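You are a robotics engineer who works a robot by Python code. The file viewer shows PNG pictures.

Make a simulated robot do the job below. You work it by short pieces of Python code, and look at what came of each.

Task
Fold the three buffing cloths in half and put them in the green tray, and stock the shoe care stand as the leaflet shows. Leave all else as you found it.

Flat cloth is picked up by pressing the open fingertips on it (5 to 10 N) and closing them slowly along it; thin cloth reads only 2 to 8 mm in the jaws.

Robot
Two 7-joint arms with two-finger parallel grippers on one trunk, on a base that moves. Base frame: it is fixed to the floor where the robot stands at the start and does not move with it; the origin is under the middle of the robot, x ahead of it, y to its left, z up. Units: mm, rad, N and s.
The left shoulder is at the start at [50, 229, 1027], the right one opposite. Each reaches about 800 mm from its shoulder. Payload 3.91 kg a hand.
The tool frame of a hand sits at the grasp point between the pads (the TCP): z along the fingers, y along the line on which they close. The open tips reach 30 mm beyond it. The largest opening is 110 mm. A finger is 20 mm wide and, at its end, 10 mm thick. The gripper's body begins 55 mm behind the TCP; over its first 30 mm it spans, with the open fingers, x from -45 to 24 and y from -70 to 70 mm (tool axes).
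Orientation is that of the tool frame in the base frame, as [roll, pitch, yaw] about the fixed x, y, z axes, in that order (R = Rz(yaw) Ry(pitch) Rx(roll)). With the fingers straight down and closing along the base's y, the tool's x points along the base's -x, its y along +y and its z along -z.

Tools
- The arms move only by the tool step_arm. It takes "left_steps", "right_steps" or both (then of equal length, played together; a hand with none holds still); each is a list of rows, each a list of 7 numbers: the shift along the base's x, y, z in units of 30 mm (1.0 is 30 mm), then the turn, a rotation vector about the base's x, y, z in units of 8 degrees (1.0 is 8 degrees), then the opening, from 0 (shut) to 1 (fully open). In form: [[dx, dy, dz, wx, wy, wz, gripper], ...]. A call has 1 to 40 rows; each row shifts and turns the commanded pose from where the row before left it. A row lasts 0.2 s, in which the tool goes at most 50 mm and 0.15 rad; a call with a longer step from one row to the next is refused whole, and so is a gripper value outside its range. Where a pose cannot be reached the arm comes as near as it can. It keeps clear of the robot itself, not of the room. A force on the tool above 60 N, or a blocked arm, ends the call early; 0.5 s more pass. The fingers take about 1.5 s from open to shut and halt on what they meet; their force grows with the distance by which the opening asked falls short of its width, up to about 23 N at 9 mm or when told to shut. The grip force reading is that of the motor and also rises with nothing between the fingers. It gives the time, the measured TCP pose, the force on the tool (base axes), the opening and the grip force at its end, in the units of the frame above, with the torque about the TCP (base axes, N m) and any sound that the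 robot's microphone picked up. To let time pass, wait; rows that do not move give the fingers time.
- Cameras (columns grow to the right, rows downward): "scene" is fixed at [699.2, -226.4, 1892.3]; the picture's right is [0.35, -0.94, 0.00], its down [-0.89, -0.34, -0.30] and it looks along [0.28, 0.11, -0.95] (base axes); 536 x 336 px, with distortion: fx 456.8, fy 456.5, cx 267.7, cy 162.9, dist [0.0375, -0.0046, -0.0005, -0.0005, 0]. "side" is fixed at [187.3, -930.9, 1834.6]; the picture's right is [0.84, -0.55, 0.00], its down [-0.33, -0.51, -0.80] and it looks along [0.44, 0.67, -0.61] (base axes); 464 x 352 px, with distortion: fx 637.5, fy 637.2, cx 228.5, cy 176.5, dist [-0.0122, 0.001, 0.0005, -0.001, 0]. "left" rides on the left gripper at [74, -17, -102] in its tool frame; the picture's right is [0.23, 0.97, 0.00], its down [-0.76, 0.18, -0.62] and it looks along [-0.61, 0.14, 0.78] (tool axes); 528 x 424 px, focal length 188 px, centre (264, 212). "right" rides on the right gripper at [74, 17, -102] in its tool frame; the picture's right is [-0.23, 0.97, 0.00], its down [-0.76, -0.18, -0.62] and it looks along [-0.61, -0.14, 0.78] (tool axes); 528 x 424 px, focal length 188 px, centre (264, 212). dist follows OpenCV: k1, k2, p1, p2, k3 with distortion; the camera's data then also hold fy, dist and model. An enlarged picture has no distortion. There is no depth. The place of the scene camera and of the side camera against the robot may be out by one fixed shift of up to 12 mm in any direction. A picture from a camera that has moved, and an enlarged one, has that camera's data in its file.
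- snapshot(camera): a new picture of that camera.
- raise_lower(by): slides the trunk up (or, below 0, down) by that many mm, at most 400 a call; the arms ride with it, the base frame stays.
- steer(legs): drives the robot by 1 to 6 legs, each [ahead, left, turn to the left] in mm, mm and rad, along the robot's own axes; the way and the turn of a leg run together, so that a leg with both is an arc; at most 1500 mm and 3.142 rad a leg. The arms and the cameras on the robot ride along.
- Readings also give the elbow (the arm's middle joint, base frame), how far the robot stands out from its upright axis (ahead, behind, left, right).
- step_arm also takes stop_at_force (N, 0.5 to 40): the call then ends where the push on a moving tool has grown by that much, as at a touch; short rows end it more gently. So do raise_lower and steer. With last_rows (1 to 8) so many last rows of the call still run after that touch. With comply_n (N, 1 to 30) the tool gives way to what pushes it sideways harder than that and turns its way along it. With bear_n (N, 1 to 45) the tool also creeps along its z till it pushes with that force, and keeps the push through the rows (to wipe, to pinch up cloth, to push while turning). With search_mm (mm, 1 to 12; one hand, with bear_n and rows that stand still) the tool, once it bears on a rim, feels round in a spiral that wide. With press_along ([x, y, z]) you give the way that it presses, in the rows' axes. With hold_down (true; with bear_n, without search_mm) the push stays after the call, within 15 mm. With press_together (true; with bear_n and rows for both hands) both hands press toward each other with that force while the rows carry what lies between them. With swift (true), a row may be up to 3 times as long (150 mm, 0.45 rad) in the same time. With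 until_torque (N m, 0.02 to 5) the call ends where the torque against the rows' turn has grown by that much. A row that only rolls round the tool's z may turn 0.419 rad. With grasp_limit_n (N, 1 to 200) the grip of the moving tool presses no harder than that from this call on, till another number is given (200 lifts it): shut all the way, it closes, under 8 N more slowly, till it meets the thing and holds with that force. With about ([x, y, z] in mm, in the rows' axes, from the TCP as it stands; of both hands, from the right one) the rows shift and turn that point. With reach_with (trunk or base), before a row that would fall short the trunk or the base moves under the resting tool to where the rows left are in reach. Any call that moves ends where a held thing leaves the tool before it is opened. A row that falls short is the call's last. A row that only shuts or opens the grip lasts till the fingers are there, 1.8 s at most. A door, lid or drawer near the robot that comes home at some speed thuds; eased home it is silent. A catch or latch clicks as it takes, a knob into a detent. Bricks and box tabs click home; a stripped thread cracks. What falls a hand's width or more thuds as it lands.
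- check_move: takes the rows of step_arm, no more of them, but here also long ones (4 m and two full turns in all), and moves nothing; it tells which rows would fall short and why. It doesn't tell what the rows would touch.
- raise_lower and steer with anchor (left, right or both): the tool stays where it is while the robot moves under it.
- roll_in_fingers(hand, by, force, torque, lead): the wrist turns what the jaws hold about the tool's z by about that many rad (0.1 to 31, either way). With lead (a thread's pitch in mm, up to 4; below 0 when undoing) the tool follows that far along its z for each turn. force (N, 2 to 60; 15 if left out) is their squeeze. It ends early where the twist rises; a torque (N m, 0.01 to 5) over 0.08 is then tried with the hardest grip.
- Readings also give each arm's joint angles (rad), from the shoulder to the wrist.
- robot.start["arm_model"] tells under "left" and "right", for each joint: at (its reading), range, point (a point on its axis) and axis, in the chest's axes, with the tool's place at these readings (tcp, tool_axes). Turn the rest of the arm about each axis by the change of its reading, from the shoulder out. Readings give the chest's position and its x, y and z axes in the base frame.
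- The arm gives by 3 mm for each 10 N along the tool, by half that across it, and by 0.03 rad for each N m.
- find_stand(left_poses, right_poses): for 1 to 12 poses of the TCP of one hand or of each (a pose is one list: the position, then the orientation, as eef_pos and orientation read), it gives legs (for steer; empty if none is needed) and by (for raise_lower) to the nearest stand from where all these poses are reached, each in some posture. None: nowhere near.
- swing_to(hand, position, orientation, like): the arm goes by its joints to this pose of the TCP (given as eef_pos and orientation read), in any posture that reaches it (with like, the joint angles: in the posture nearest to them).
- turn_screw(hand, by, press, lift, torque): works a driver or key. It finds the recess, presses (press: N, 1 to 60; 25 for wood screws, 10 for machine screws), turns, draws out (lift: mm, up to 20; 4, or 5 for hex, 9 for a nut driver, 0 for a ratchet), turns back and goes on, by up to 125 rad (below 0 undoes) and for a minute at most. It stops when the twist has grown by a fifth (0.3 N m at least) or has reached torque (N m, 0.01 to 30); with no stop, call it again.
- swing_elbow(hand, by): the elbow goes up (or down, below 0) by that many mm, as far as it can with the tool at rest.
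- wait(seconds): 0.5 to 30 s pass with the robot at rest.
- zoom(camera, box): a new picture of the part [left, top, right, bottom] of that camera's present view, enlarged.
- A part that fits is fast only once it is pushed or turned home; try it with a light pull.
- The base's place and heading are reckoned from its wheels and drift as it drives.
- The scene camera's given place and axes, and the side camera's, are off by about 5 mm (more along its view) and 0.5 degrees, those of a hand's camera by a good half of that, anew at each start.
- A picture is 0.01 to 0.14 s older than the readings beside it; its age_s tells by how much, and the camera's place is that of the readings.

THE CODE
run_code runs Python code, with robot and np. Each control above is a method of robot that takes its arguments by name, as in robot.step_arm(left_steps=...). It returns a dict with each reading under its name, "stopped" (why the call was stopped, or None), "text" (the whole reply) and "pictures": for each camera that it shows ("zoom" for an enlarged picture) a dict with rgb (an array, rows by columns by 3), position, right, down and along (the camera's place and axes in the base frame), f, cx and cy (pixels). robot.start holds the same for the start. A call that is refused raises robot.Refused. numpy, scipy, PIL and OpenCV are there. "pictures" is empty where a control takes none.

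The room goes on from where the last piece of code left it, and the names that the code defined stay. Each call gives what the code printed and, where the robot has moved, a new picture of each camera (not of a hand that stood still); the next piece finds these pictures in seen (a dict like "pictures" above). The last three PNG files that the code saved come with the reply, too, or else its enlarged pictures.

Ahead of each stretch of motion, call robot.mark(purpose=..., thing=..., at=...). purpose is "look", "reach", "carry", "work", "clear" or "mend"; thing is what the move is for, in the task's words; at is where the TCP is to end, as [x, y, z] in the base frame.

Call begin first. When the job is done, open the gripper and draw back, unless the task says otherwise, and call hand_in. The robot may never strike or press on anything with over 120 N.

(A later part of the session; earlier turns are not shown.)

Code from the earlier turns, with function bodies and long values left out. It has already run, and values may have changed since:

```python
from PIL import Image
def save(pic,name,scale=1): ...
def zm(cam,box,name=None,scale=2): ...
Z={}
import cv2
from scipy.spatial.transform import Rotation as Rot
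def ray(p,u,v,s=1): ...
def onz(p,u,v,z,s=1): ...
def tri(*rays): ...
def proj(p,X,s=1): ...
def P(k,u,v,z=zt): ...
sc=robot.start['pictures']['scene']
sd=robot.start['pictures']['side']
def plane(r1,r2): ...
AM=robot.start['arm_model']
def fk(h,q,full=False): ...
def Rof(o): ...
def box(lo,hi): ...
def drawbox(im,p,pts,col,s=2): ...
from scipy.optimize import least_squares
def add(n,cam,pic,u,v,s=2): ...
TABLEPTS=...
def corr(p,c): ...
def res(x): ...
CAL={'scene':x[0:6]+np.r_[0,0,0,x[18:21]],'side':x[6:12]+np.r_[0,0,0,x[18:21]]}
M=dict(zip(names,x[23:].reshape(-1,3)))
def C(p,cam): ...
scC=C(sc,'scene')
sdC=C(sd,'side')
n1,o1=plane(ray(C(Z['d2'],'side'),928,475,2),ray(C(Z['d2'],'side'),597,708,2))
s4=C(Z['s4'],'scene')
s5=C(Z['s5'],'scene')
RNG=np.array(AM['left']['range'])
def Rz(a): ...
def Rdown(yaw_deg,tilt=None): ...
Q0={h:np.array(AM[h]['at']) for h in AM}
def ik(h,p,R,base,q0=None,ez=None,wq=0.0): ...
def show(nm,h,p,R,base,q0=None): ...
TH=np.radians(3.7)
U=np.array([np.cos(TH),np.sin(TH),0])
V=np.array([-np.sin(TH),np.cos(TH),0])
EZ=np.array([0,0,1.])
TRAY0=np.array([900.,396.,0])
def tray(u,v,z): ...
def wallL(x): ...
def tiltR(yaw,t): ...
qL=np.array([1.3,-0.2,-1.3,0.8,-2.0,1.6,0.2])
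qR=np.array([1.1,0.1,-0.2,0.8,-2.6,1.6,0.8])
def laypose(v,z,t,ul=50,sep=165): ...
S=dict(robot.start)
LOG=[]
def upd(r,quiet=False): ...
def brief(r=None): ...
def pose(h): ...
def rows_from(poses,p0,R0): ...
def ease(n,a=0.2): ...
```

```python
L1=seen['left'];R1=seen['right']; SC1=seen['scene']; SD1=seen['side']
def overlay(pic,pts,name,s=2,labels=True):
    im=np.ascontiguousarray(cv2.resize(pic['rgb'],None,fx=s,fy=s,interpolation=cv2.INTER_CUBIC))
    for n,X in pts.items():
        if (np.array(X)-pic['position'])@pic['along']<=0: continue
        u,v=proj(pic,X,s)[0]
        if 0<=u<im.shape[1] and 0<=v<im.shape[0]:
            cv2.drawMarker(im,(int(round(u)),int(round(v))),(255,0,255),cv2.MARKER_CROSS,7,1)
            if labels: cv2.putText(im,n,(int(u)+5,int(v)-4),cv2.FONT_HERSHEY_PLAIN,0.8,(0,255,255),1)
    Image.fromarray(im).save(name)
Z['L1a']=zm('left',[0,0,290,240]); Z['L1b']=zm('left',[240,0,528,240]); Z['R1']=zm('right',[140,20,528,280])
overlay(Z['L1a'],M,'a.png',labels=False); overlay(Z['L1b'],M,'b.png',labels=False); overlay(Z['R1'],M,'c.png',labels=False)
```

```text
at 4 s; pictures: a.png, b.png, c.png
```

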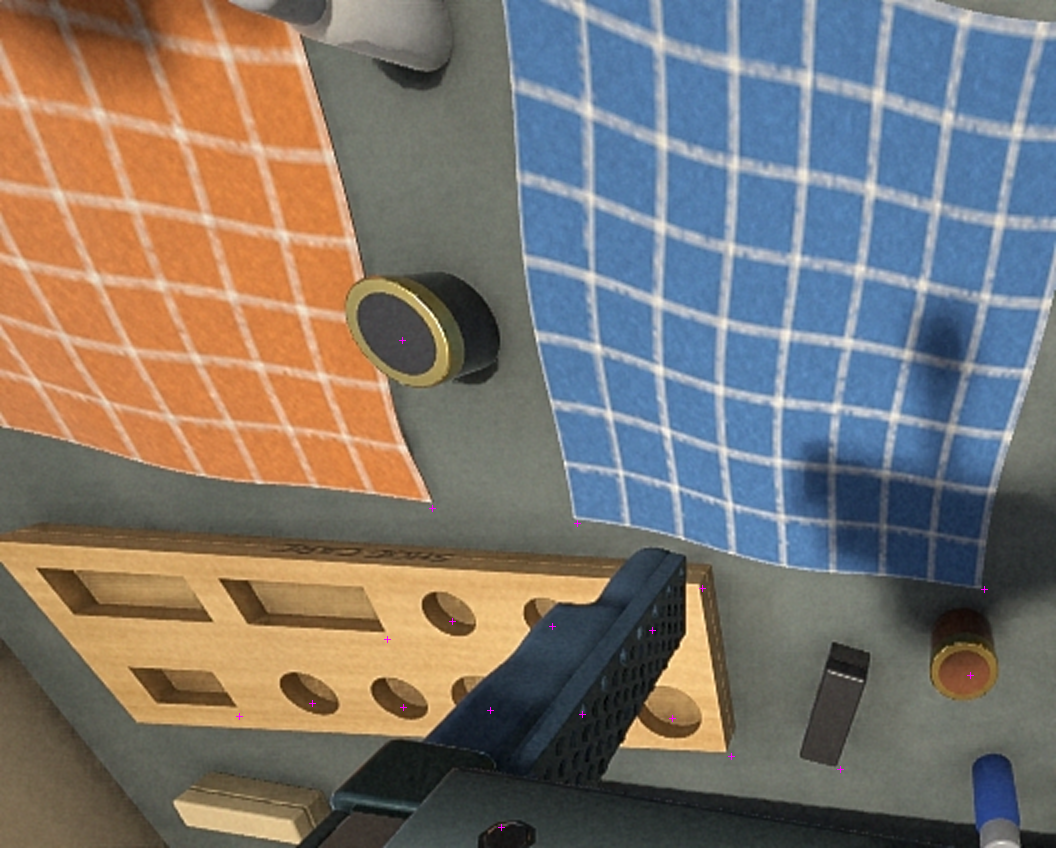

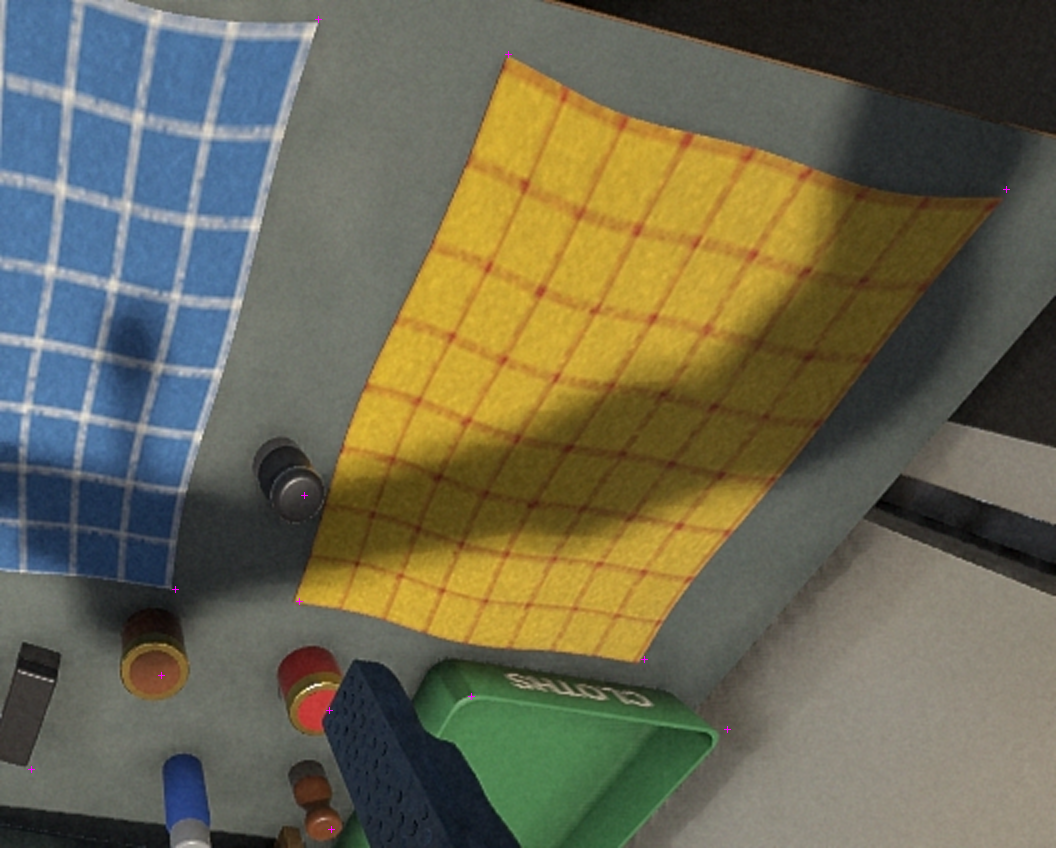

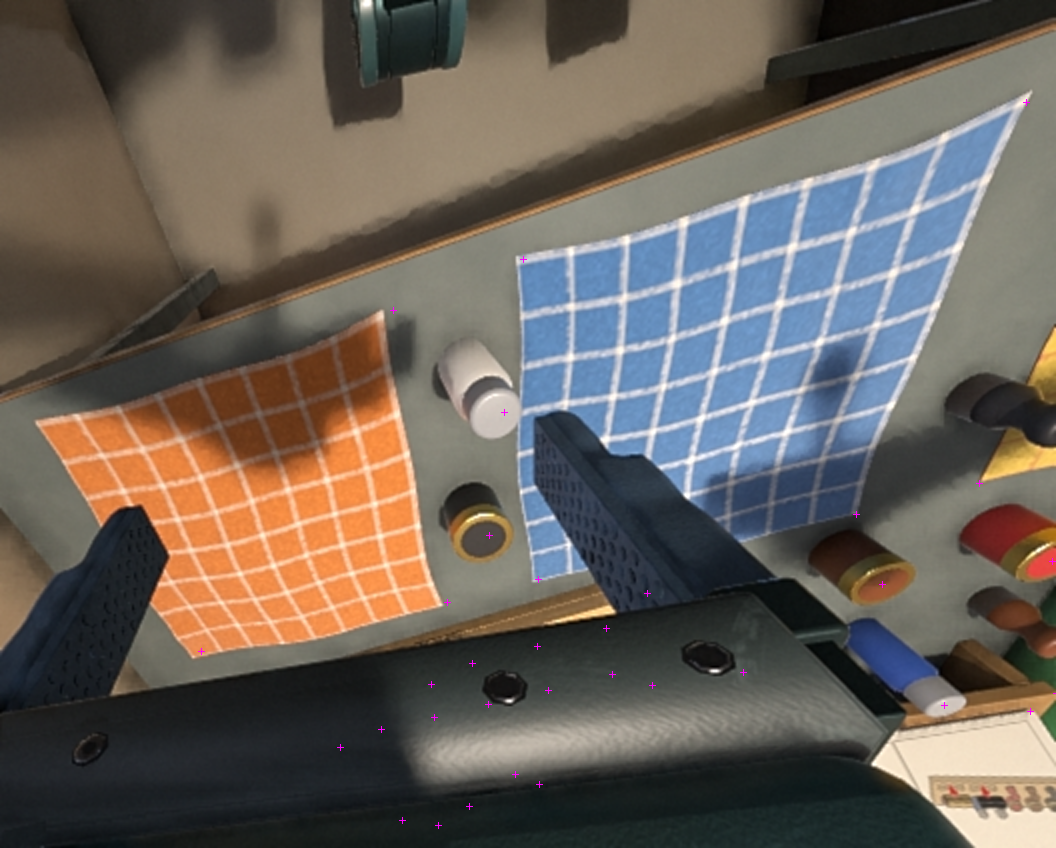

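```python
s7=C(Z['s7'],'scene')
mid=[onz(s7,*q,773,2) for q in [(320,248),(380,260),(442,278),(498,295),(556,314),(613,333),(668,358),(724,385),(780,405)]]
far=[onz(s7,*q,773,2) for q in [(407,27),(463,44),(518,58),(576,70),(632,84),(685,107),(737,132),(793,154),(850,170)]]
near=[onz(s7,*q,773,2) for q in [(215,484),(281,491),(342,506),(400,529),(455,551),(514,568),(572,589),(628,617),(683,647)]]
for a,b,c in zip(near,mid,far): print(a[:2].round(1),b[:2].round(1),c[:2].round(1),((a+c)/2)[:2].round(1))
def slerp(R0,R1,s): return Rot.from_rotvec(s*Rot.from_matrix(R1@R0.T).as_rotvec()).as_matrix()@R0
def yawpath(R0,R1,dyaw,s):
    # turn by dyaw (deg) about z, blending away the small rest
    Ra=Rz(np.radians(dyaw))@R0; rest=Rot.from_matrix(R1@Ra.T).as_rotvec()
    return Rot.from_rotvec(s*rest).as_matrix()@Rz(np.radians(dyaw*s))@R0
def smooth(t): t=np.clip(t,0,1); return t*t*(3-2*t)
PL=np.array([781,74,880.]);PR=np.array([785,-91,880.])
n=36; ss=ease(n,0.12)
(pl0,Rl0),(pr0,Rr0)=pose('left'),pose('right')
Lp=[];Rp=[]
for s_ in ss:
    g=1+(0.52-1)*smooth(s_*1.5)
    Lp.append((pl0+(PL-pl0)*np.array([smooth(s_),smooth(s_),smooth(s_*1.3-0.3)]),yawpath(Rl0,Rdown(92),93,s_),g))
    Rp.append((pr0+(PR-pr0)*np.array([smooth(s_*1.15),smooth(s_*1.15),smooth(s_*2-1)]),yawpath(Rr0,Rdown(92),-267.5,s_),g))
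rl,rr=rows_from(Lp,pl0,Rl0),rows_from(Rp,pr0,Rr0)
print(np.abs(np.array(rr)).max(0))
print(robot.check_move(left_steps=rl,right_steps=rr)['text'])
for bx in (490,):
    print(robot.find_stand(left_poses=[[1095,229,900,np.pi,0,np.pi]],right_poses=[[1095,-229,900,np.pi,0,np.pi]])['text'])
    print(robot.find_stand(left_poses=[[1160,229,900,np.pi,0,np.pi]],right_poses=[[1160,-229,900,np.pi,0,np.pi]])['text'])
```

```text
[649.1 107.4] [776.4 108.6] [900.9 115.5] [775.  111.4]
[657.7  74.9] [781.7  76.9] [902.9  83.7] [780.3  79.3]
[661.8  43.2] [784.5  43.1] [906.2  53.3] [784.   48.2]
[661.9  11.4] [786.6  12.6] [911.   21.9] [786.5  16.6]
[661.9 -18.6] [788.2 -19.2] [914.5  -8.9] [788.2 -13.8]
[664.7 -49.4] [789.6 -50.3] [912.8 -39.9] [788.8 -44.6]
[665.7 -80.3] [787.8 -81.5] [910.  -70.6] [787.8 -75.4]
[ 663.2 -111.3] [ 785.2 -113.4] [ 909.4 -102.5] [ 786.3 -106.9]
[ 659.6 -142.1] [ 785.9 -143.7] [ 912.  -133.5] [ 785.8 -137.8]
[0.21 0.28 0.45 0.01 0.   1.02 1.  ]
every row is in reach
legs: [[150.0, 0.0, 0.0]]
by: 0.0
legs: None
by: None
at 4 s; pictures: scene, side
```

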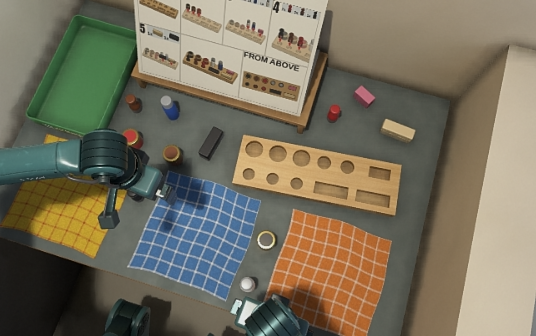

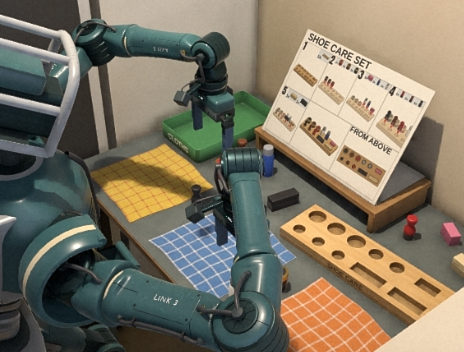

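```python
def basepose(): 
    b=S['robot x, y, heading']; return np.array([S['chest position'][0],S['chest position'][1],np.arctan2(S['chest axes'][0][1],S['chest axes'][0][0])])
def remap(p,R,bfrom,bto):
    dR=Rz(bto[2]-bfrom[2]); return dR@(p-[bfrom[0],bfrom[1],0])+[bto[0],bto[1],0],dR@R
print(S['chest axes'],basepose())
for TS in [(485,115,42),(475,115,42),(490,100,44),(465,125,42)]:
    TSr=np.array([TS[0],TS[1],np.radians(TS[2])]); b=basepose()
    Lq=Lp[5::6]+[(np.array([781,74,803.]),Rdown(92),0.),(np.array([781,74,903.]),Rdown(92),0.)]
    Rq=Rp[5::6]+[(np.array([785,-91,803.]),Rdown(92),0.),(np.array([785,-91,903.]),Rdown(92),0.)]
    for v,z,t in[(75,885,30),(20,830,18),(-35,785,5)]:
        a,c=laypose(v,z,t); Lq.append((*remap(*a,TSr,b),0.)); Rq.append((*remap(*c,TSr,b),0.))
    print(TS,robot.check_move(left_steps=rows_from(Lq,pl0,Rl0),right_steps=rows_from(Rq,pr0,Rr0))['text'])
```

```text
[[1.0, -0.007, -0.0003], [0.007, 1.0, 0.0], [0.0003, 0.0, 1.0]] [337.4    0.7   -0.01]
(485, 115, 42) every row is in reach
(475, 115, 42) left hand would fall short: row 11 (row 11: joint 2 at its end (1 is at the shoulder); short by 27.0 mm and 0.087 rad; the last pose is in reach with the trunk moved by -50.0 mm; with reach_with the robot looks for a place from which the rows are in reach)
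(490, 100, 44) every row is in reach
(465, 125, 42) left hand would fall short: row 9, 10, 11 (row 9: joint 2 at its end (1 is at the shoulder); short by 6.0 mm and 0.035 rad; no clear posture reaches the last pose from here; it does with the base 100.0 mm ahead and 0.0 to the left; it does with the tool turned by [-0.157, -0.209, -0.017] rad about the base axes; with reach_with the robot looks for a place from which the rows are in reach)
at 4 s; pictures: scene, side
```

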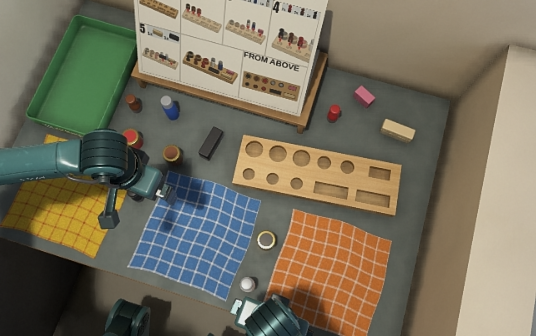

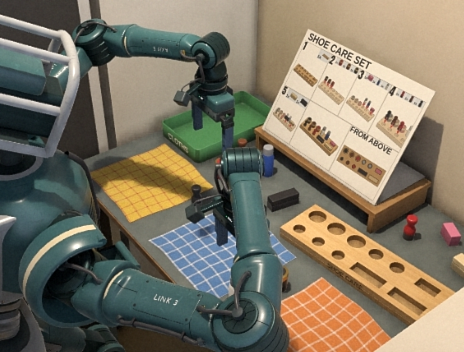

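```python
robot.mark(purpose='reach',thing='blue buffing cloth',at=[781,74,803])
upd(robot.step_arm(left_steps=rl,right_steps=rr))
```

```text
left p [781.9  73.9 880.1] o [179.9   0.1 -87.9] w 58.1 g 0.0 F [0.1, 0.3, 0.1] el [ 673.  341. 1153.] q [ 1.79  0.44 -1.93  1.74 -1.41  1.28 -0.28]
right p [785.6 -91.  880.3] o [180.    0.  -88.2] w 58.8 g 0.1 F [0.0, 0.1, 0.1] el [ 656. -314. 1225.] q [ 2.06  0.32 -2.29  1.74 -1.13  1.    2.65]
t 11.5 base [338.2, -1.3, -0.007] chest [337.7, 0.7, 1096.8] out [510.0, 300.0, 410.0, 380.0]
  >> ["left joints allow a turn about the tool's z of: [2.618, -3.316]", "right joints allow a turn about the tool's z of: [0.524, -5.76]"]
at 11 s; pictures: scene, right, left, side
```

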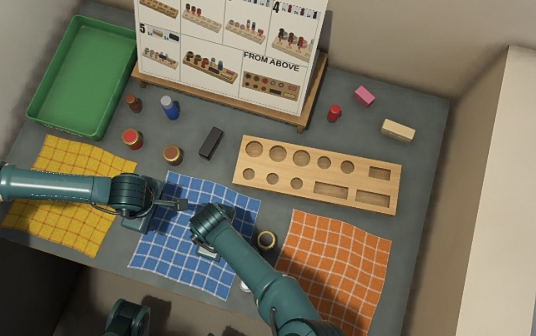

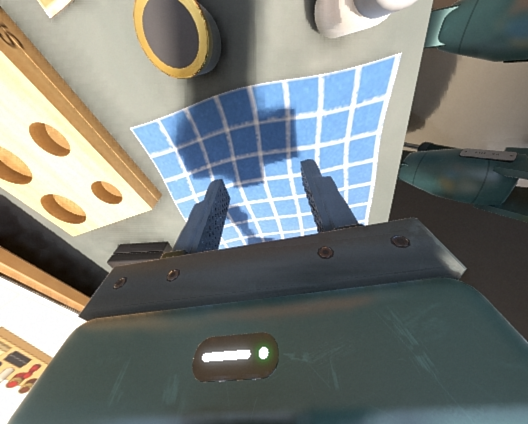

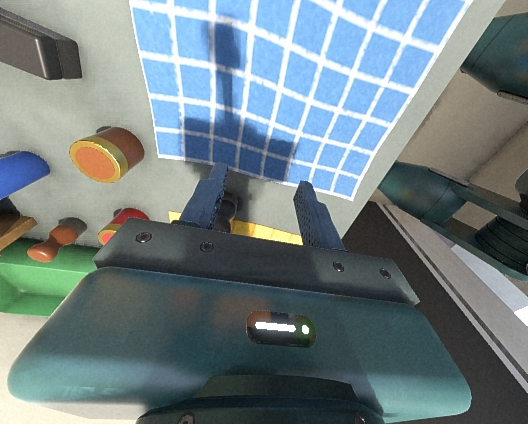

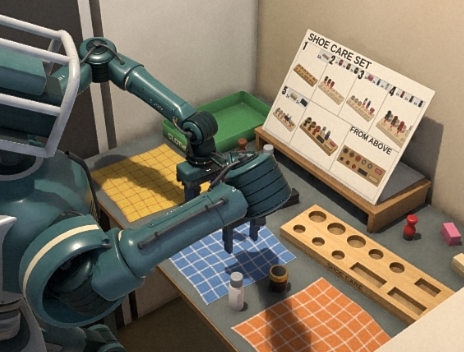

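```python
L2=seen['left'];R2=seen['right']
pts={'l':[781,74,773],'r':[785,-91,773],**{k:M[k] for k in TABLEPTS}}
for i,m_ in enumerate(mid): pts['m%d'%i]=m_
overlay(L2,pts,'a.png'); overlay(R2,pts,'b.png')
Z['sd2']=zm('side',[0,150,260,352],'c.png')
```

```text
at 11 s; pictures: a.png, b.png, c.png
```

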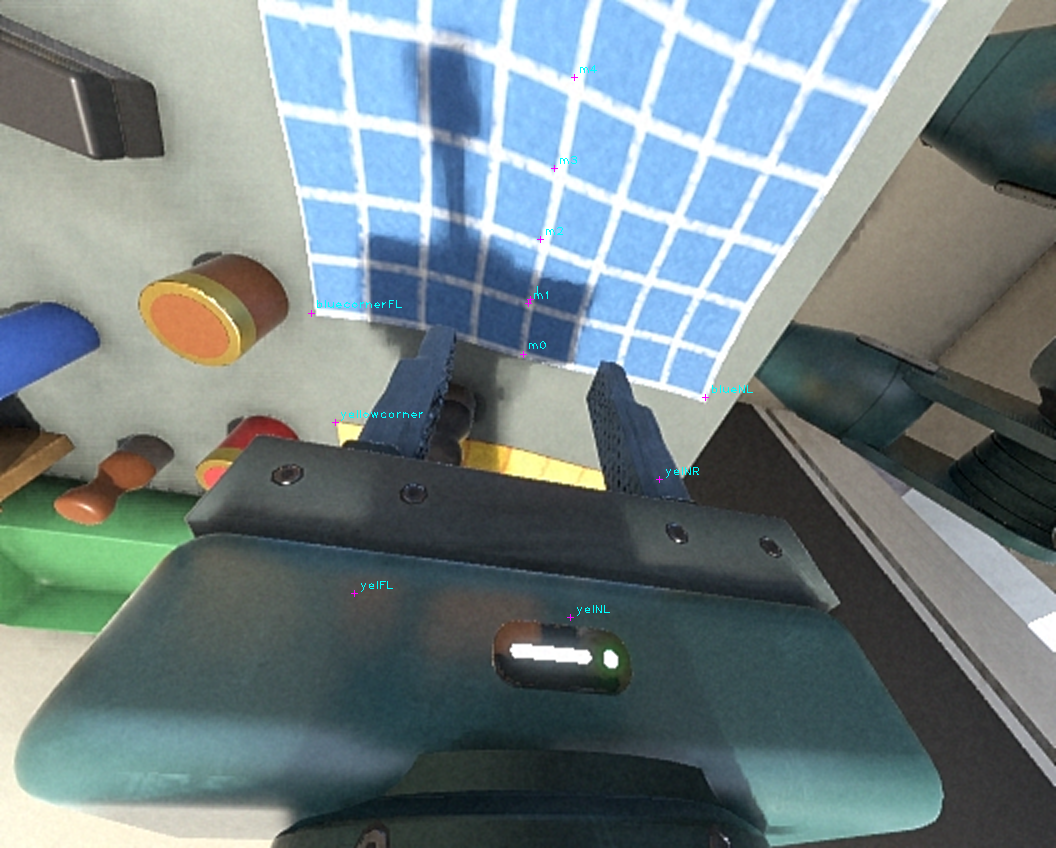

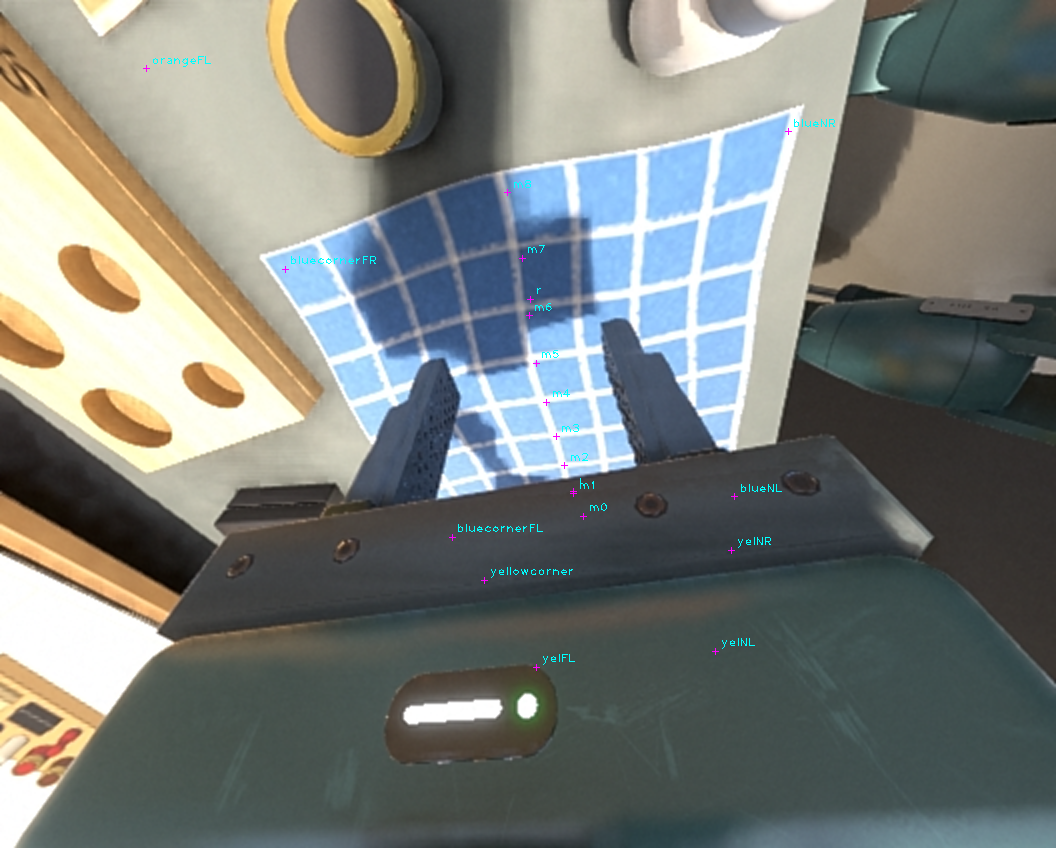

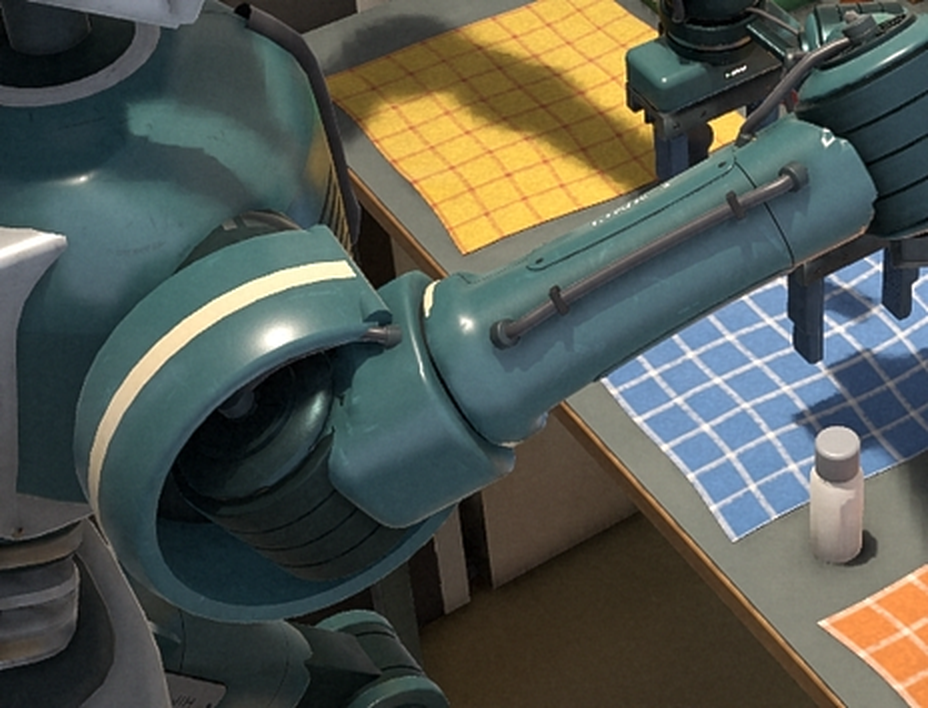

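```python
def fitshift(pic,obs,s=2,rot=False):
    def f(x):
        c=np.r_[x[3:6] if rot else np.zeros(3),x[:3]]; q=corr(pic,c)
        r=np.concatenate([proj(q,X,s)[0]-uv for X,uv in obs])/2
        return np.r_[r,x[3:6]/0.006] if rot else r
    o=least_squares(f,np.zeros(6 if rot else 3),x_scale=[1,1,1,.01,.01,.01][:6 if rot else 3]); return o.x,np.abs(o.fun).max()
obsR=[(M['blueNR'],(803,106)),(M['bluecornerFR'],(261,257)),(mid[8],(504,171)),(mid[7],(517,241)),(M['orangeFL'],(102,38)),(M['g1'],(213,385)),(M['g2'],(99,278)),(M['h1'],(127,416)),(M['standFL'],(150,472)),(M['standNL'],(303,418))]
print(fitshift(R2,obsR)); x_,e_=fitshift(R2,obsR,rot=True); print(x_[:3],np.degrees(x_[3:]),e_)
obsL=[(M['blueNL'],(706,402)),(M['bluecornerFL'],(316,316)),(mid[0],(524,355)),(mid[4],(573,82)),(M['yellowcorner'],(337,425)),(M['browntin'],(187,324))]
print(fitshift(L2,obsL))
def p6(p,R): return [float(v) for v in [*p,*Rot.from_matrix(R).as_euler('xyz')]]
Ls=[];Rs=[]
for v,z,t in[(75,885,30),(-35,785,5)]:
    a,c=laypose(v,z,t); Ls.append(p6(*a)); Rs.append(p6(*c))
print(robot.find_stand(left_poses=Ls,right_poses=Rs)['text'])
for dv in (-40,-100,-200):
    print(dv,robot.find_stand(left_poses=[list(np.array(l)+np.r_[dv*V,0,0,0]) for l in Ls],right_poses=[list(np.array(l)+np.r_[dv*V,0,0,0]) for l in Rs])['text'])
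```

```text
(array([-1.06,  9.15, -9.81]), np.float64(2.573940828135875))
[-1.34  9.01 -9.97] [ 0.03 -0.07  0.02] 2.583999186697241
(array([ 1.16, -1.15,  1.2 ]), np.float64(2.791490323820568))
legs: None
by: None
-40 legs: None
by: None
-100 legs: None
by: None
-200 legs: None
by: None
at 11 s; pictures: scene, side
```

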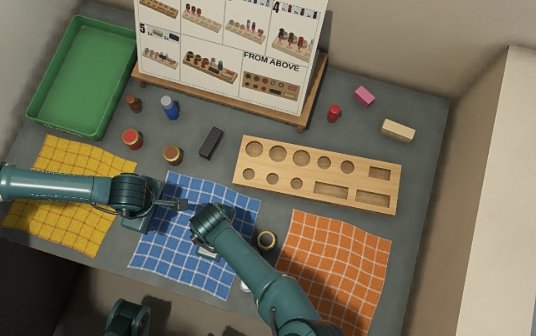

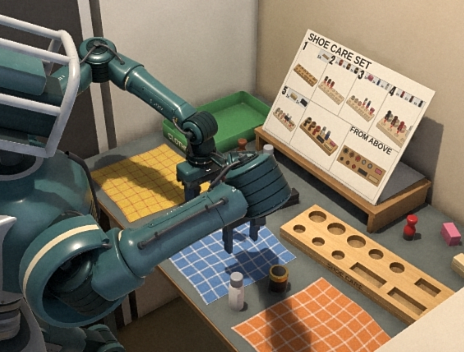

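```python
b=basepose()
def probe(bx,by,th,z=900):
    B=np.array([bx,by,np.radians(th)]); o=np.zeros(3)
    a=remap(np.array([640,229,z]),Rdown(90),o,B); c=remap(np.array([640,-229,z]),Rdown(-90),o,B)
    r=robot.find_stand(left_poses=[p6(*a)],right_poses=[p6(*c)]); print((bx,by,th,z),r['legs'],r['by'])
for t in [(338,0,45),(338,0,30),(413,0,45),(488,0,45),(488,75,45),(488,0,30),(488,0,90),(488,-150,90),(563,0,0),(488,150,0),(488,225,0),(488,-225,0)]:
    probe(*t)
```

```text
(338, 0, 45, 900) [[75.0, 150.0, 0.0], [0.0, 0.0, 0.524]] 0.0
(338, 0, 30, 900) [[75.0, 75.0, 0.0], [0.0, 0.0, 0.524]] 0.0
(413, 0, 45, 900) [[75.0, 150.0, 0.0], [0.0, 0.0, 0.524]] 0.0
(488, 0, 45, 900) None None
(488, 75, 45, 900) None None
(488, 0, 30, 900) None None
(488, 0, 90, 900) [[0.0, 150.0, 0.0], [0.0, 0.0, 1.571]] 0.0
(488, -150, 90, 900) [[75.0, 75.0, 0.0], [0.0, 0.0, 1.047]] 0.0
(563, 0, 0, 900) None None
(488, 150, 0, 900) None None
(488, 225, 0, 900) None None
(488, -225, 0, 900) None None
at 11 s; pictures: scene, side
```

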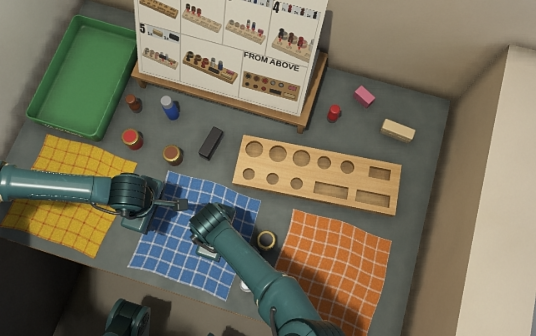

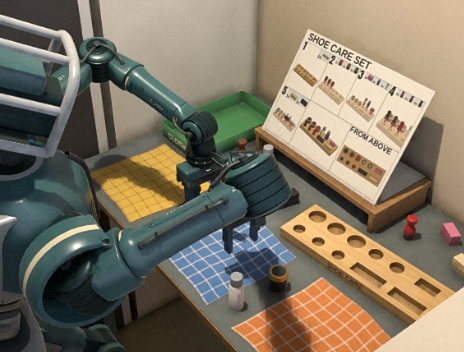

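```python
Z['L2h']=zm('left',[340,0,528,330],'a.png'); Z['R2h']=zm('right',[340,0,528,260],'b.png'); Z['sd3']=zm('side',[0,230,170,352],'c.png')
```

```text
at 11 s; pictures: a.png, b.png, c.png
```

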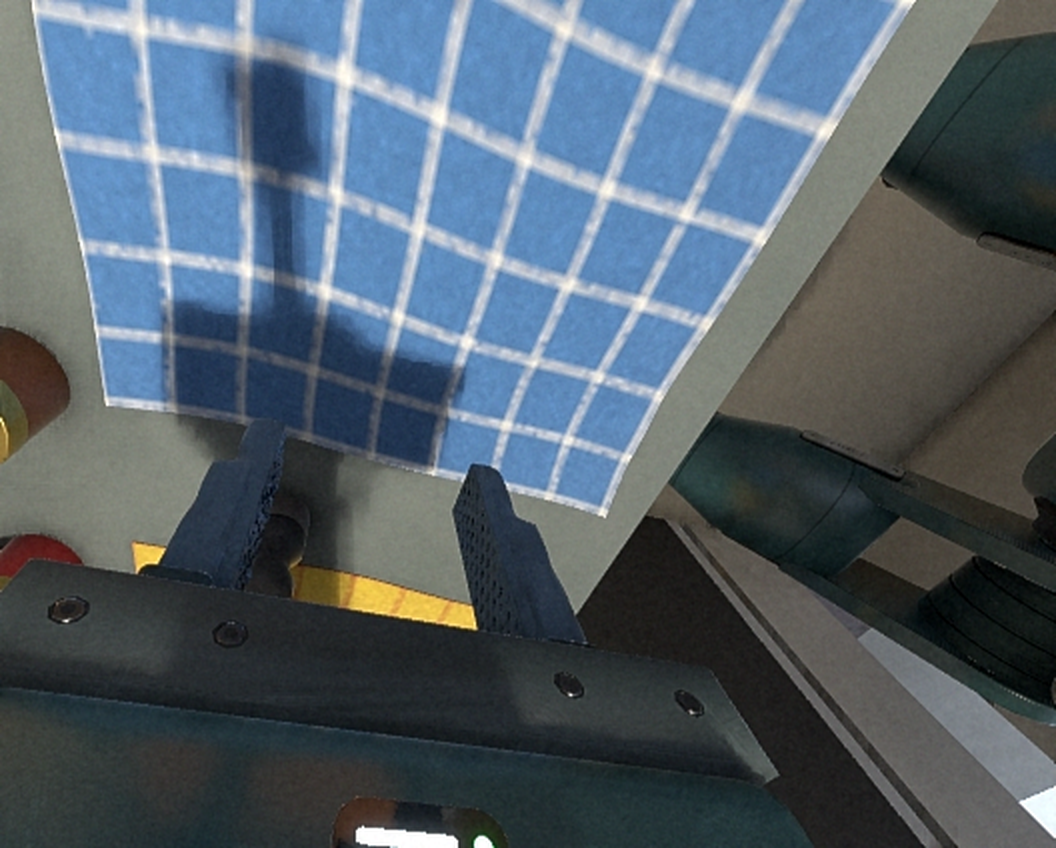

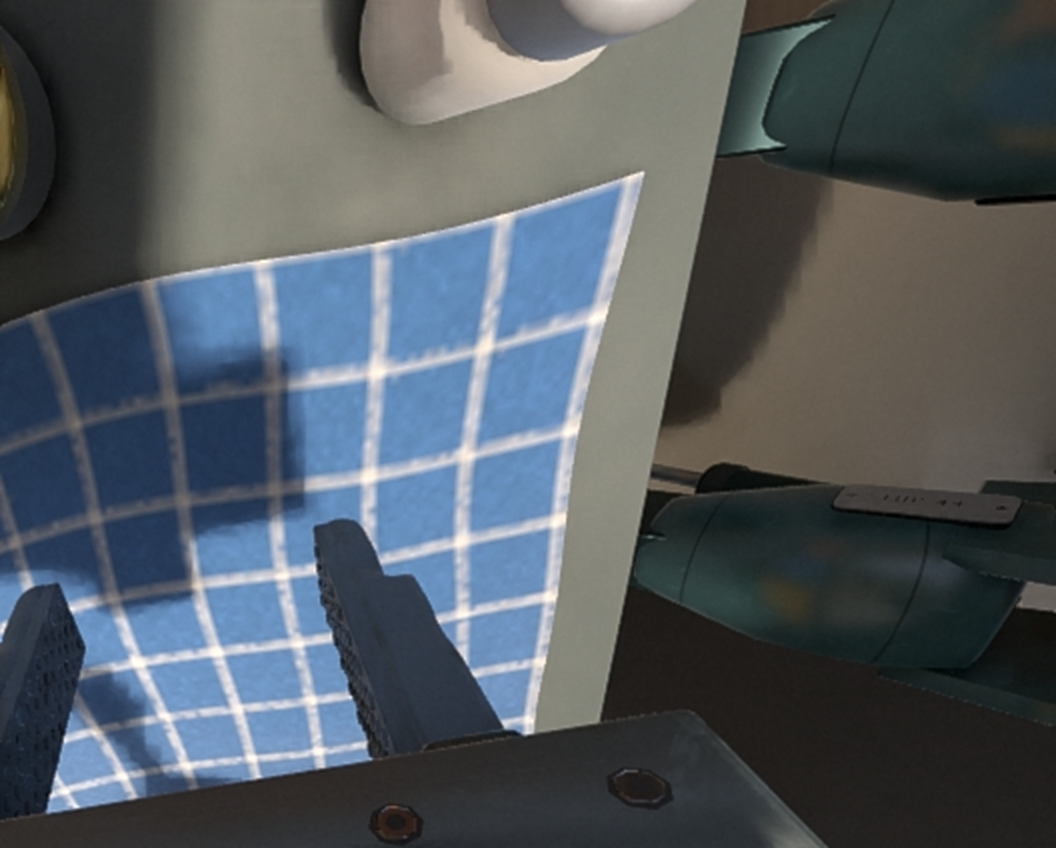

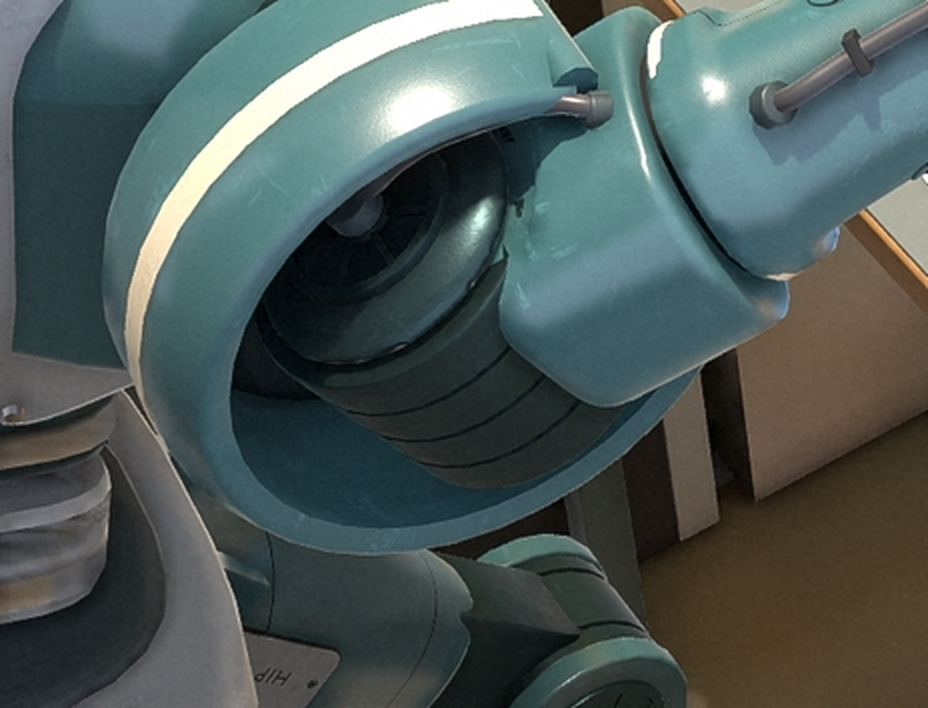

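```python
def ony(p,u,v,y,s=2):
    o,d=ray(p,u,v,s); return o+d*(y-o[1])/d[1]
sd3=C(Z['sd3'],'side')
print('knee R',tri(ray(sd3,590,650,2),ray(Z['R1'],412,30,2)))
print('knee front',tri(ray(sd3,620,610,2),ray(Z['R1'],412,72,2)))
print('left knee scene', ony(C(SC1,'scene'),130,303,115,1))
print('plate L leg',tri(ray(Z['L2h'],855,455,2),ray(Z['R2h'],928,505,2)))
print('thigh fork',tri(ray(Z['L2h'],862,478,2),ray(Z['R2h'],945,548,2)))
for y in (95,115,135): print('left hip',y,ony(Z['L2h'],1010,630,y),'pelvis bit',ony(Z['L2h'],1030,490,y-70))
for y in (-130,-160): print('right side',y,[ony(sd3,*q,y) for q in [(230,600),(108,480),(130,385),(160,560)]])
```

```text
knee R (array([ 491.1 , -157.83,  765.49]), [66.0, 66.0])
knee front (array([ 505.39, -164.6 ,  791.7 ]), [67.9, 67.9])
left knee scene [558.79 115.   584.6 ]
plate L leg (array([305.61,  92.58, 570.12]), [0.4, 0.4])
thigh fork (array([328.46, 100.18, 611.96]), [1.6, 1.6])
left hip 95 [446.32  95.   819.45] pelvis bit [579.46  25.   851.27]
left hip 115 [371.12 115.   784.94] pelvis bit [398.53  45.   744.41]
left hip 135 [295.92 135.   750.43] pelvis bit [217.61  65.   637.55]
right side -130 [array([ 315.15, -130.  ,  891.78]), array([ 288.76, -130.  ,  969.22]), array([ 302.8 , -130.  , 1004.96]), array([ 297.26, -130.  ,  924.41])]
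right side -160 [array([ 310.17, -160.  ,  926.8 ]), array([ 284.76, -160.  , 1001.34]), array([ 298.28, -160.  , 1035.75]), array([ 292.95, -160.  ,  958.2 ])]
at 11 s; pictures: none, as the robot has not moved
```

```python
def layR(t,lean): return Rot.from_rotvec(np.radians(t)*U).as_matrix()@Rot.from_rotvec(-np.radians(lean)*V).as_matrix()@Rdown(183.7)
def laypose(v,z,t,lean=0,ul=48,sep=165):
    R=layR(t,lean); return [(tray(u,v,z)-30*R[:,2],R) for u in(ul,ul+sep)]
print(layR(0,20)[:,2])
for bx in(410,430):
 for lean in (15,22):
  for by,th in[(90,30),(120,30),(90,36),(120,36),(70,42),(100,42)]:
    base=(bx,by,np.radians(th),1050); o=[]
    for v,z,t in[(75,880,30),(-35,785,18)]:
        (pl_,Rl_),(pr_,Rr_)=laypose(v,z,t,lean)
        q,e,el=ik('left',pl_,Rl_,base,qL); q2,e2,el2=ik('right',pr_,Rr_,base,qR)
        o+=[f'L e{e:4.0f} j4 {q[3]:.2f} wall {wallL(el[0])-el[1]:4.0f} R e{e2:4.0f} j4 {q2[3]:.2f} |']
    print(bx,lean,by,th,*o)
```

```text
[ 0.34  0.02 -0.94]
410 15 90 30 L e   0 j4 0.98 wall   49 R e  47 j4 0.13 | L e   0 j4 0.94 wall  125 R e  16 j4 0.13 |
410 15 120 30 L e   0 j4 1.00 wall   26 R e  31 j4 0.13 | L e   0 j4 0.92 wall  111 R e   2 j4 0.15 |
410 15 90 36 L e   0 j4 0.77 wall   97 R e  27 j4 0.13 | L e   0 j4 0.72 wall  148 R e   0 j4 0.34 |
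410 15 120 36 L e   0 j4 0.79 wall   79 R e  12 j4 0.13 | L e   0 j4 0.71 wall  119 R e   0 j4 0.66 |
410 15 70 42 L e   0 j4 0.41 wall  141 R e  19 j4 0.13 | L e  10 j4 0.60 wall  144 R e   0 j4 0.57 |
410 15 100 42 L e   1 j4 0.49 wall  112 R e   3 j4 0.14 | L e  15 j4 0.69 wall  114 R e   0 j4 0.79 |
410 22 90 30 L e   0 j4 1.17 wall   42 R e  34 j4 0.13 | L e   0 j4 1.12 wall  103 R e   2 j4 0.15 |
410 22 120 30 L e   0 j4 1.18 wall   12 R e  18 j4 0.13 | L e   0 j4 1.11 wall   88 R e   0 j4 0.59 |
410 22 90 36 L e   0 j4 1.00 wall   71 R e  15 j4 0.13 | L e   0 j4 0.95 wall  122 R e   0 j4 0.67 |
410 22 120 36 L e   0 j4 1.02 wall   53 R e   0 j4 0.32 | L e   0 j4 0.94 wall  107 R e   0 j4 0.86 |
410 22 70 42 L e   0 j4 0.76 wall  111 R e   6 j4 0.14 | L e   0 j4 0.75 wall  151 R e   0 j4 0.79 |
410 22 100 42 L e   0 j4 0.81 wall   90 R e   0 j4 0.55 | L e   0 j4 0.75 wall  118 R e   0 j4 0.96 |
430 15 90 30 L e   0 j4 1.13 wall   22 R e  35 j4 0.13 | L e   0 j4 1.09 wall   94 R e   4 j4 0.14 |
430 15 120 30 L e   0 j4 1.14 wall    3 R e  19 j4 0.13 | L e   0 j4 1.07 wall   75 R e   0 j4 0.55 |
430 15 90 36 L e   0 j4 0.95 wall   62 R e  16 j4 0.13 | L e   0 j4 0.91 wall  131 R e   0 j4 0.63 |
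430 15 120 36 L e   0 j4 0.97 wall   37 R e   1 j4 0.21 | L e   0 j4 0.90 wall  117 R e   0 j4 0.83 |
430 15 70 42 L e   0 j4 0.71 wall  120 R e   8 j4 0.14 | L e   0 j4 0.69 wall  149 R e   0 j4 0.76 |
430 15 100 42 L e   0 j4 0.75 wall  100 R e   0 j4 0.50 | L e   1 j4 0.71 wall  115 R e   0 j4 0.94 |
430 22 90 30 L e   0 j4 1.29 wall   11 R e  23 j4 0.13 | L e   0 j4 1.25 wall   92 R e   0 j4 0.54 |
430 22 120 30 L e   0 j4 1.30 wall  -13 R e   6 j4 0.14 | L e   0 j4 1.24 wall   77 R e   0 j4 0.78 |
430 22 90 36 L e   0 j4 1.14 wall   58 R e   3 j4 0.14 | L e   0 j4 1.10 wall  109 R e   0 j4 0.83 |
430 22 120 36 L e   0 j4 1.16 wall   24 R e   0 j4 0.60 | L e   0 j4 1.09 wall   94 R e   0 j4 0.99 |
430 22 70 42 L e   0 j4 0.95 wall   93 R e   0 j4 0.41 | L e   0 j4 0.93 wall  141 R e   0 j4 0.93 |
430 22 100 42 L e   0 j4 0.98 wall   73 R e   0 j4 0.73 | L e   0 j4 0.94 wall  124 R e   0 j4 1.08 |
at 11 s; pictures: none, as the robot has not moved
```

```python
LEAN=18
def pinchR(yaw,lean=LEAN):
    R=Rdown(yaw); return Rot.from_rotvec(np.radians(lean)*R[:,1]).as_matrix()@R
print(pinchR(92)[:,2],pinchR(92)[:,0], np.abs(pinchR(183.7)-layR(0,LEAN)).max())
def line2(TL,TR,n=None,g=None,vmax=35,wmax=0.11):
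    out={}; cur={h:pose(h) for h in('left','right')}; tg={'left':TL,'right':TR}
    if n is None:
        n=2
        for h in tg:
            if tg[h] is not None:
                n=max(n,int(np.ceil(1.15*np.linalg.norm(tg[h][0]-cur[h][0])/vmax))+1,int(np.ceil(1.15*np.linalg.norm(Rot.from_matrix(tg[h][1]@cur[h][1].T).as_rotvec())/wmax))+1)
    for h in tg:
        if tg[h] is None: continue
        p0,R0=cur[h]; p1,R1,g1=tg[h]; g0=GR[h]
        out[h+'_steps']=rows_from([(p0+(p1-p0)*s_,slerp(R0,R1,s_),g0+(g1-g0)*s_) for s_ in ease(n)],p0,R0)
    return out
GR={'left':0.52,'right':0.52}
def go(kw,check=True,quiet=False,**opt):
    if check:
        t=robot.check_move(**kw)['text']
        if 'every row is in reach' not in t: print('CHECK:',t); return None
    r=robot.step_arm(**kw,**opt)
    for h in GR:
        if h+'_steps' in kw: GR[h]=kw[h+'_steps'][-1][6]
    return upd(r,quiet)
Rp_=pinchR(92)
tipL=np.array([780.5,74,790]);tipR=np.array([786,-92,790])
kw=line2((tipL-30*Rp_[:,2],Rp_,0.52),(tipR-30*Rp_[:,2],Rp_,0.52),n=7)
# look ahead: the laying posture with this lean
TSr=np.array([425,95,np.radians(42)]); b=basepose()
Lq=[(tipL-30*Rp_[:,2],Rp_,0.52),(tipL-30*Rp_[:,2]+100*EZ,Rp_,0.)];Rq=[(tipR-30*Rp_[:,2],Rp_,0.52),(tipR-30*Rp_[:,2]+100*EZ,Rp_,0.)]
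for v,z,t in[(75,885,30),(20,830,24),(-35,785,18)]:
    a,c=laypose(v,z,t,LEAN); Lq.append((*remap(*a,TSr,b),0.)); Rq.append((*remap(*c,TSr,b),0.))
t=robot.check_move(left_steps=rows_from(Lq,*pose('left')),right_steps=rows_from(Rq,*pose('right')))['text']; print(t)
if 'every row is in reach' in t: go(kw)
```

```text
[ 0.01 -0.31 -0.95] [ 0.03 -0.95  0.31] 4.85722573273506e-17
every row is in reach
left p [780.   83.9 819.1] o [-179.8  -18.   -87.9] w 58.1 g 0.1 F [0.6, -0.4, 1.1] el [ 650.  398. 1096.] q [ 1.59  0.64 -1.91  1.81 -1.5   0.96 -0.41]
right p [785.1 -82.5 818.5] o [-179.8  -18.1  -87.9] w 58.8 g 0.2 F [-0.3, 0.2, 0.3] el [ 680. -225. 1197.] q [ 1.95  0.03 -2.4   1.58 -1.2   1.11  2.8 ]
t 13.2 base [338.2, -1.3, -0.007] chest [337.7, 0.7, 1096.8] out [500.0, 300.0, 470.0, 300.0]
  >> ["left joints allow a turn about the tool's z of: [2.443, -3.665]", "right joints allow a turn about the tool's z of: [0.175, -5.76]"]
at 13 s; pictures: scene, right, left, side
```

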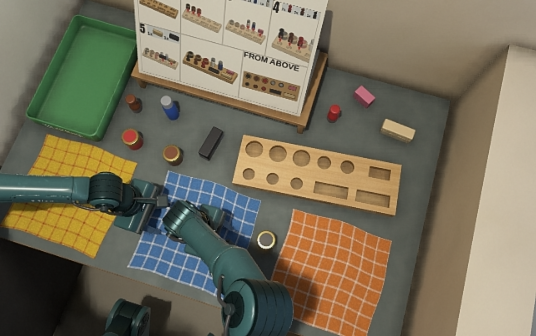

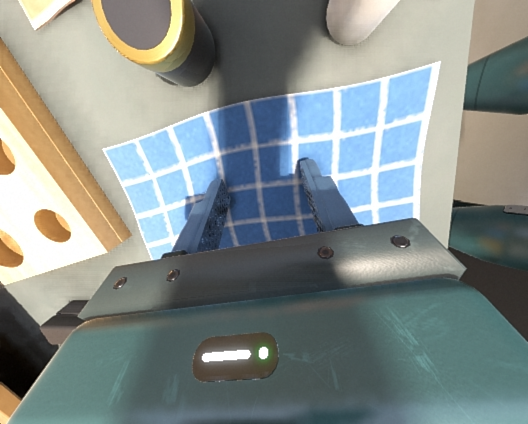

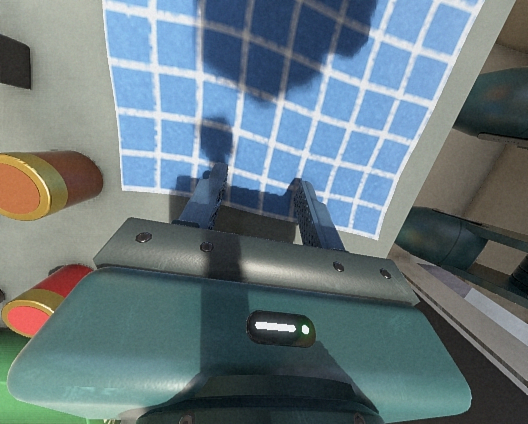

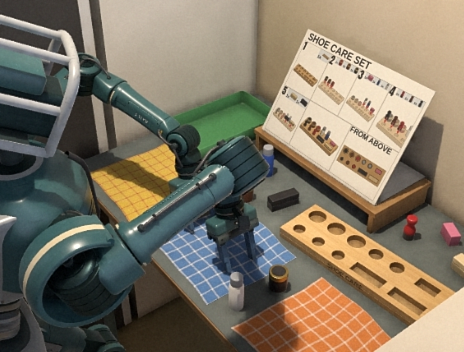

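```python
L3=seen['left'];R3=seen['right']
robot.mark(purpose='work',thing='blue buffing cloth',at=[780,84,805])
def pinchrows(g0,nstill=9,ncl=12): return [[0,0,0,0,0,0,g0]]*nstill+[[0,0,0,0,0,0,g0*(1-(i+1)/ncl)] for i in range(ncl)]+[[0,0,0,0,0,0,0]]*2
rw=pinchrows(0.52)
r=go(dict(left_steps=rw,right_steps=rw),check=False,bear_n=7,press_along=[0,0,-1])
```

```text
left p [778.9  82.8 810.9] o [-179.9  -18.3  -88.1] w 7.9 g 5.3 F [-0.6, -0.5, 6.8] el [ 651.  396. 1090.] q [ 1.57  0.64 -1.91  1.79 -1.51  0.94 -0.42]
right p [783.3 -81.2 814.9] o [179.9 -17.9 -87.8] w 2.9 g 22.9 F [-3.8, 2.1, 6.9] el [ 681. -225. 1194.] q [ 1.94  0.02 -2.4   1.58 -1.21  1.11  2.8 ]
t 25.0 base [338.2, -1.3, -0.007] chest [336.2, 0.8, 1096.6] out [500.0, 300.0, 470.0, 300.0]
  >> ["left joints allow a turn about the tool's z of: [2.443, -3.491]", "right joints allow a turn about the tool's z of: [0.175, -5.76]"]
at 25 s; pictures: scene, right, left, side
```

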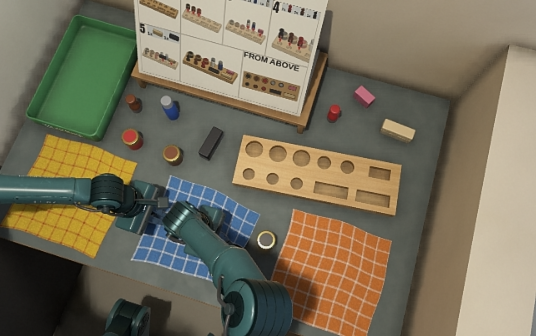

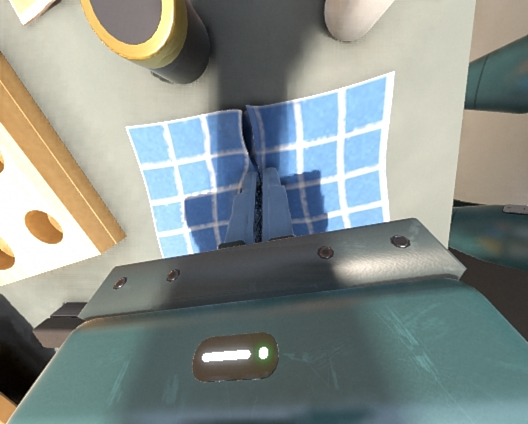

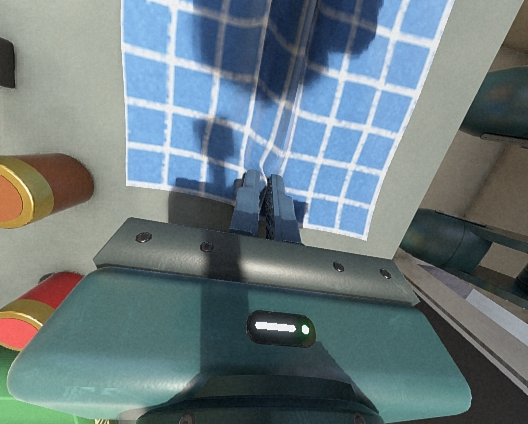

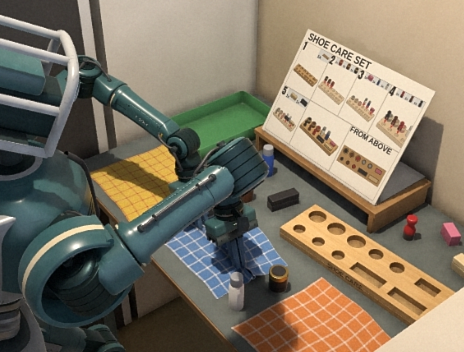

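```python
upd(robot.wait(seconds=0.5))
zm('left',[190,90,350,250],'a.png');zm('right',[180,80,340,240],'b.png');zm('side',[150,195,300,305],'c.png')
```

```text
left p [778.9  82.8 810.9] o [-179.9  -18.3  -88.1] w 7.9 g 5.2 F [-0.6, -0.5, 6.9] el [ 651.  396. 1090.] q [ 1.57  0.64 -1.91  1.79 -1.51  0.94 -0.42]
right p [783.3 -81.2 814.9] o [179.9 -17.9 -87.8] w 2.9 g 23.0 F [-3.7, 2.0, 7.1] el [ 681. -225. 1194.] q [ 1.94  0.02 -2.4   1.58 -1.21  1.11  2.8 ]
t 25.5 base [338.2, -1.3, -0.007] chest [336.2, 0.8, 1096.6] out [500.0, 300.0, 470.0, 300.0]
at 26 s; pictures: scene, side, a.png, b.png, c.png
```

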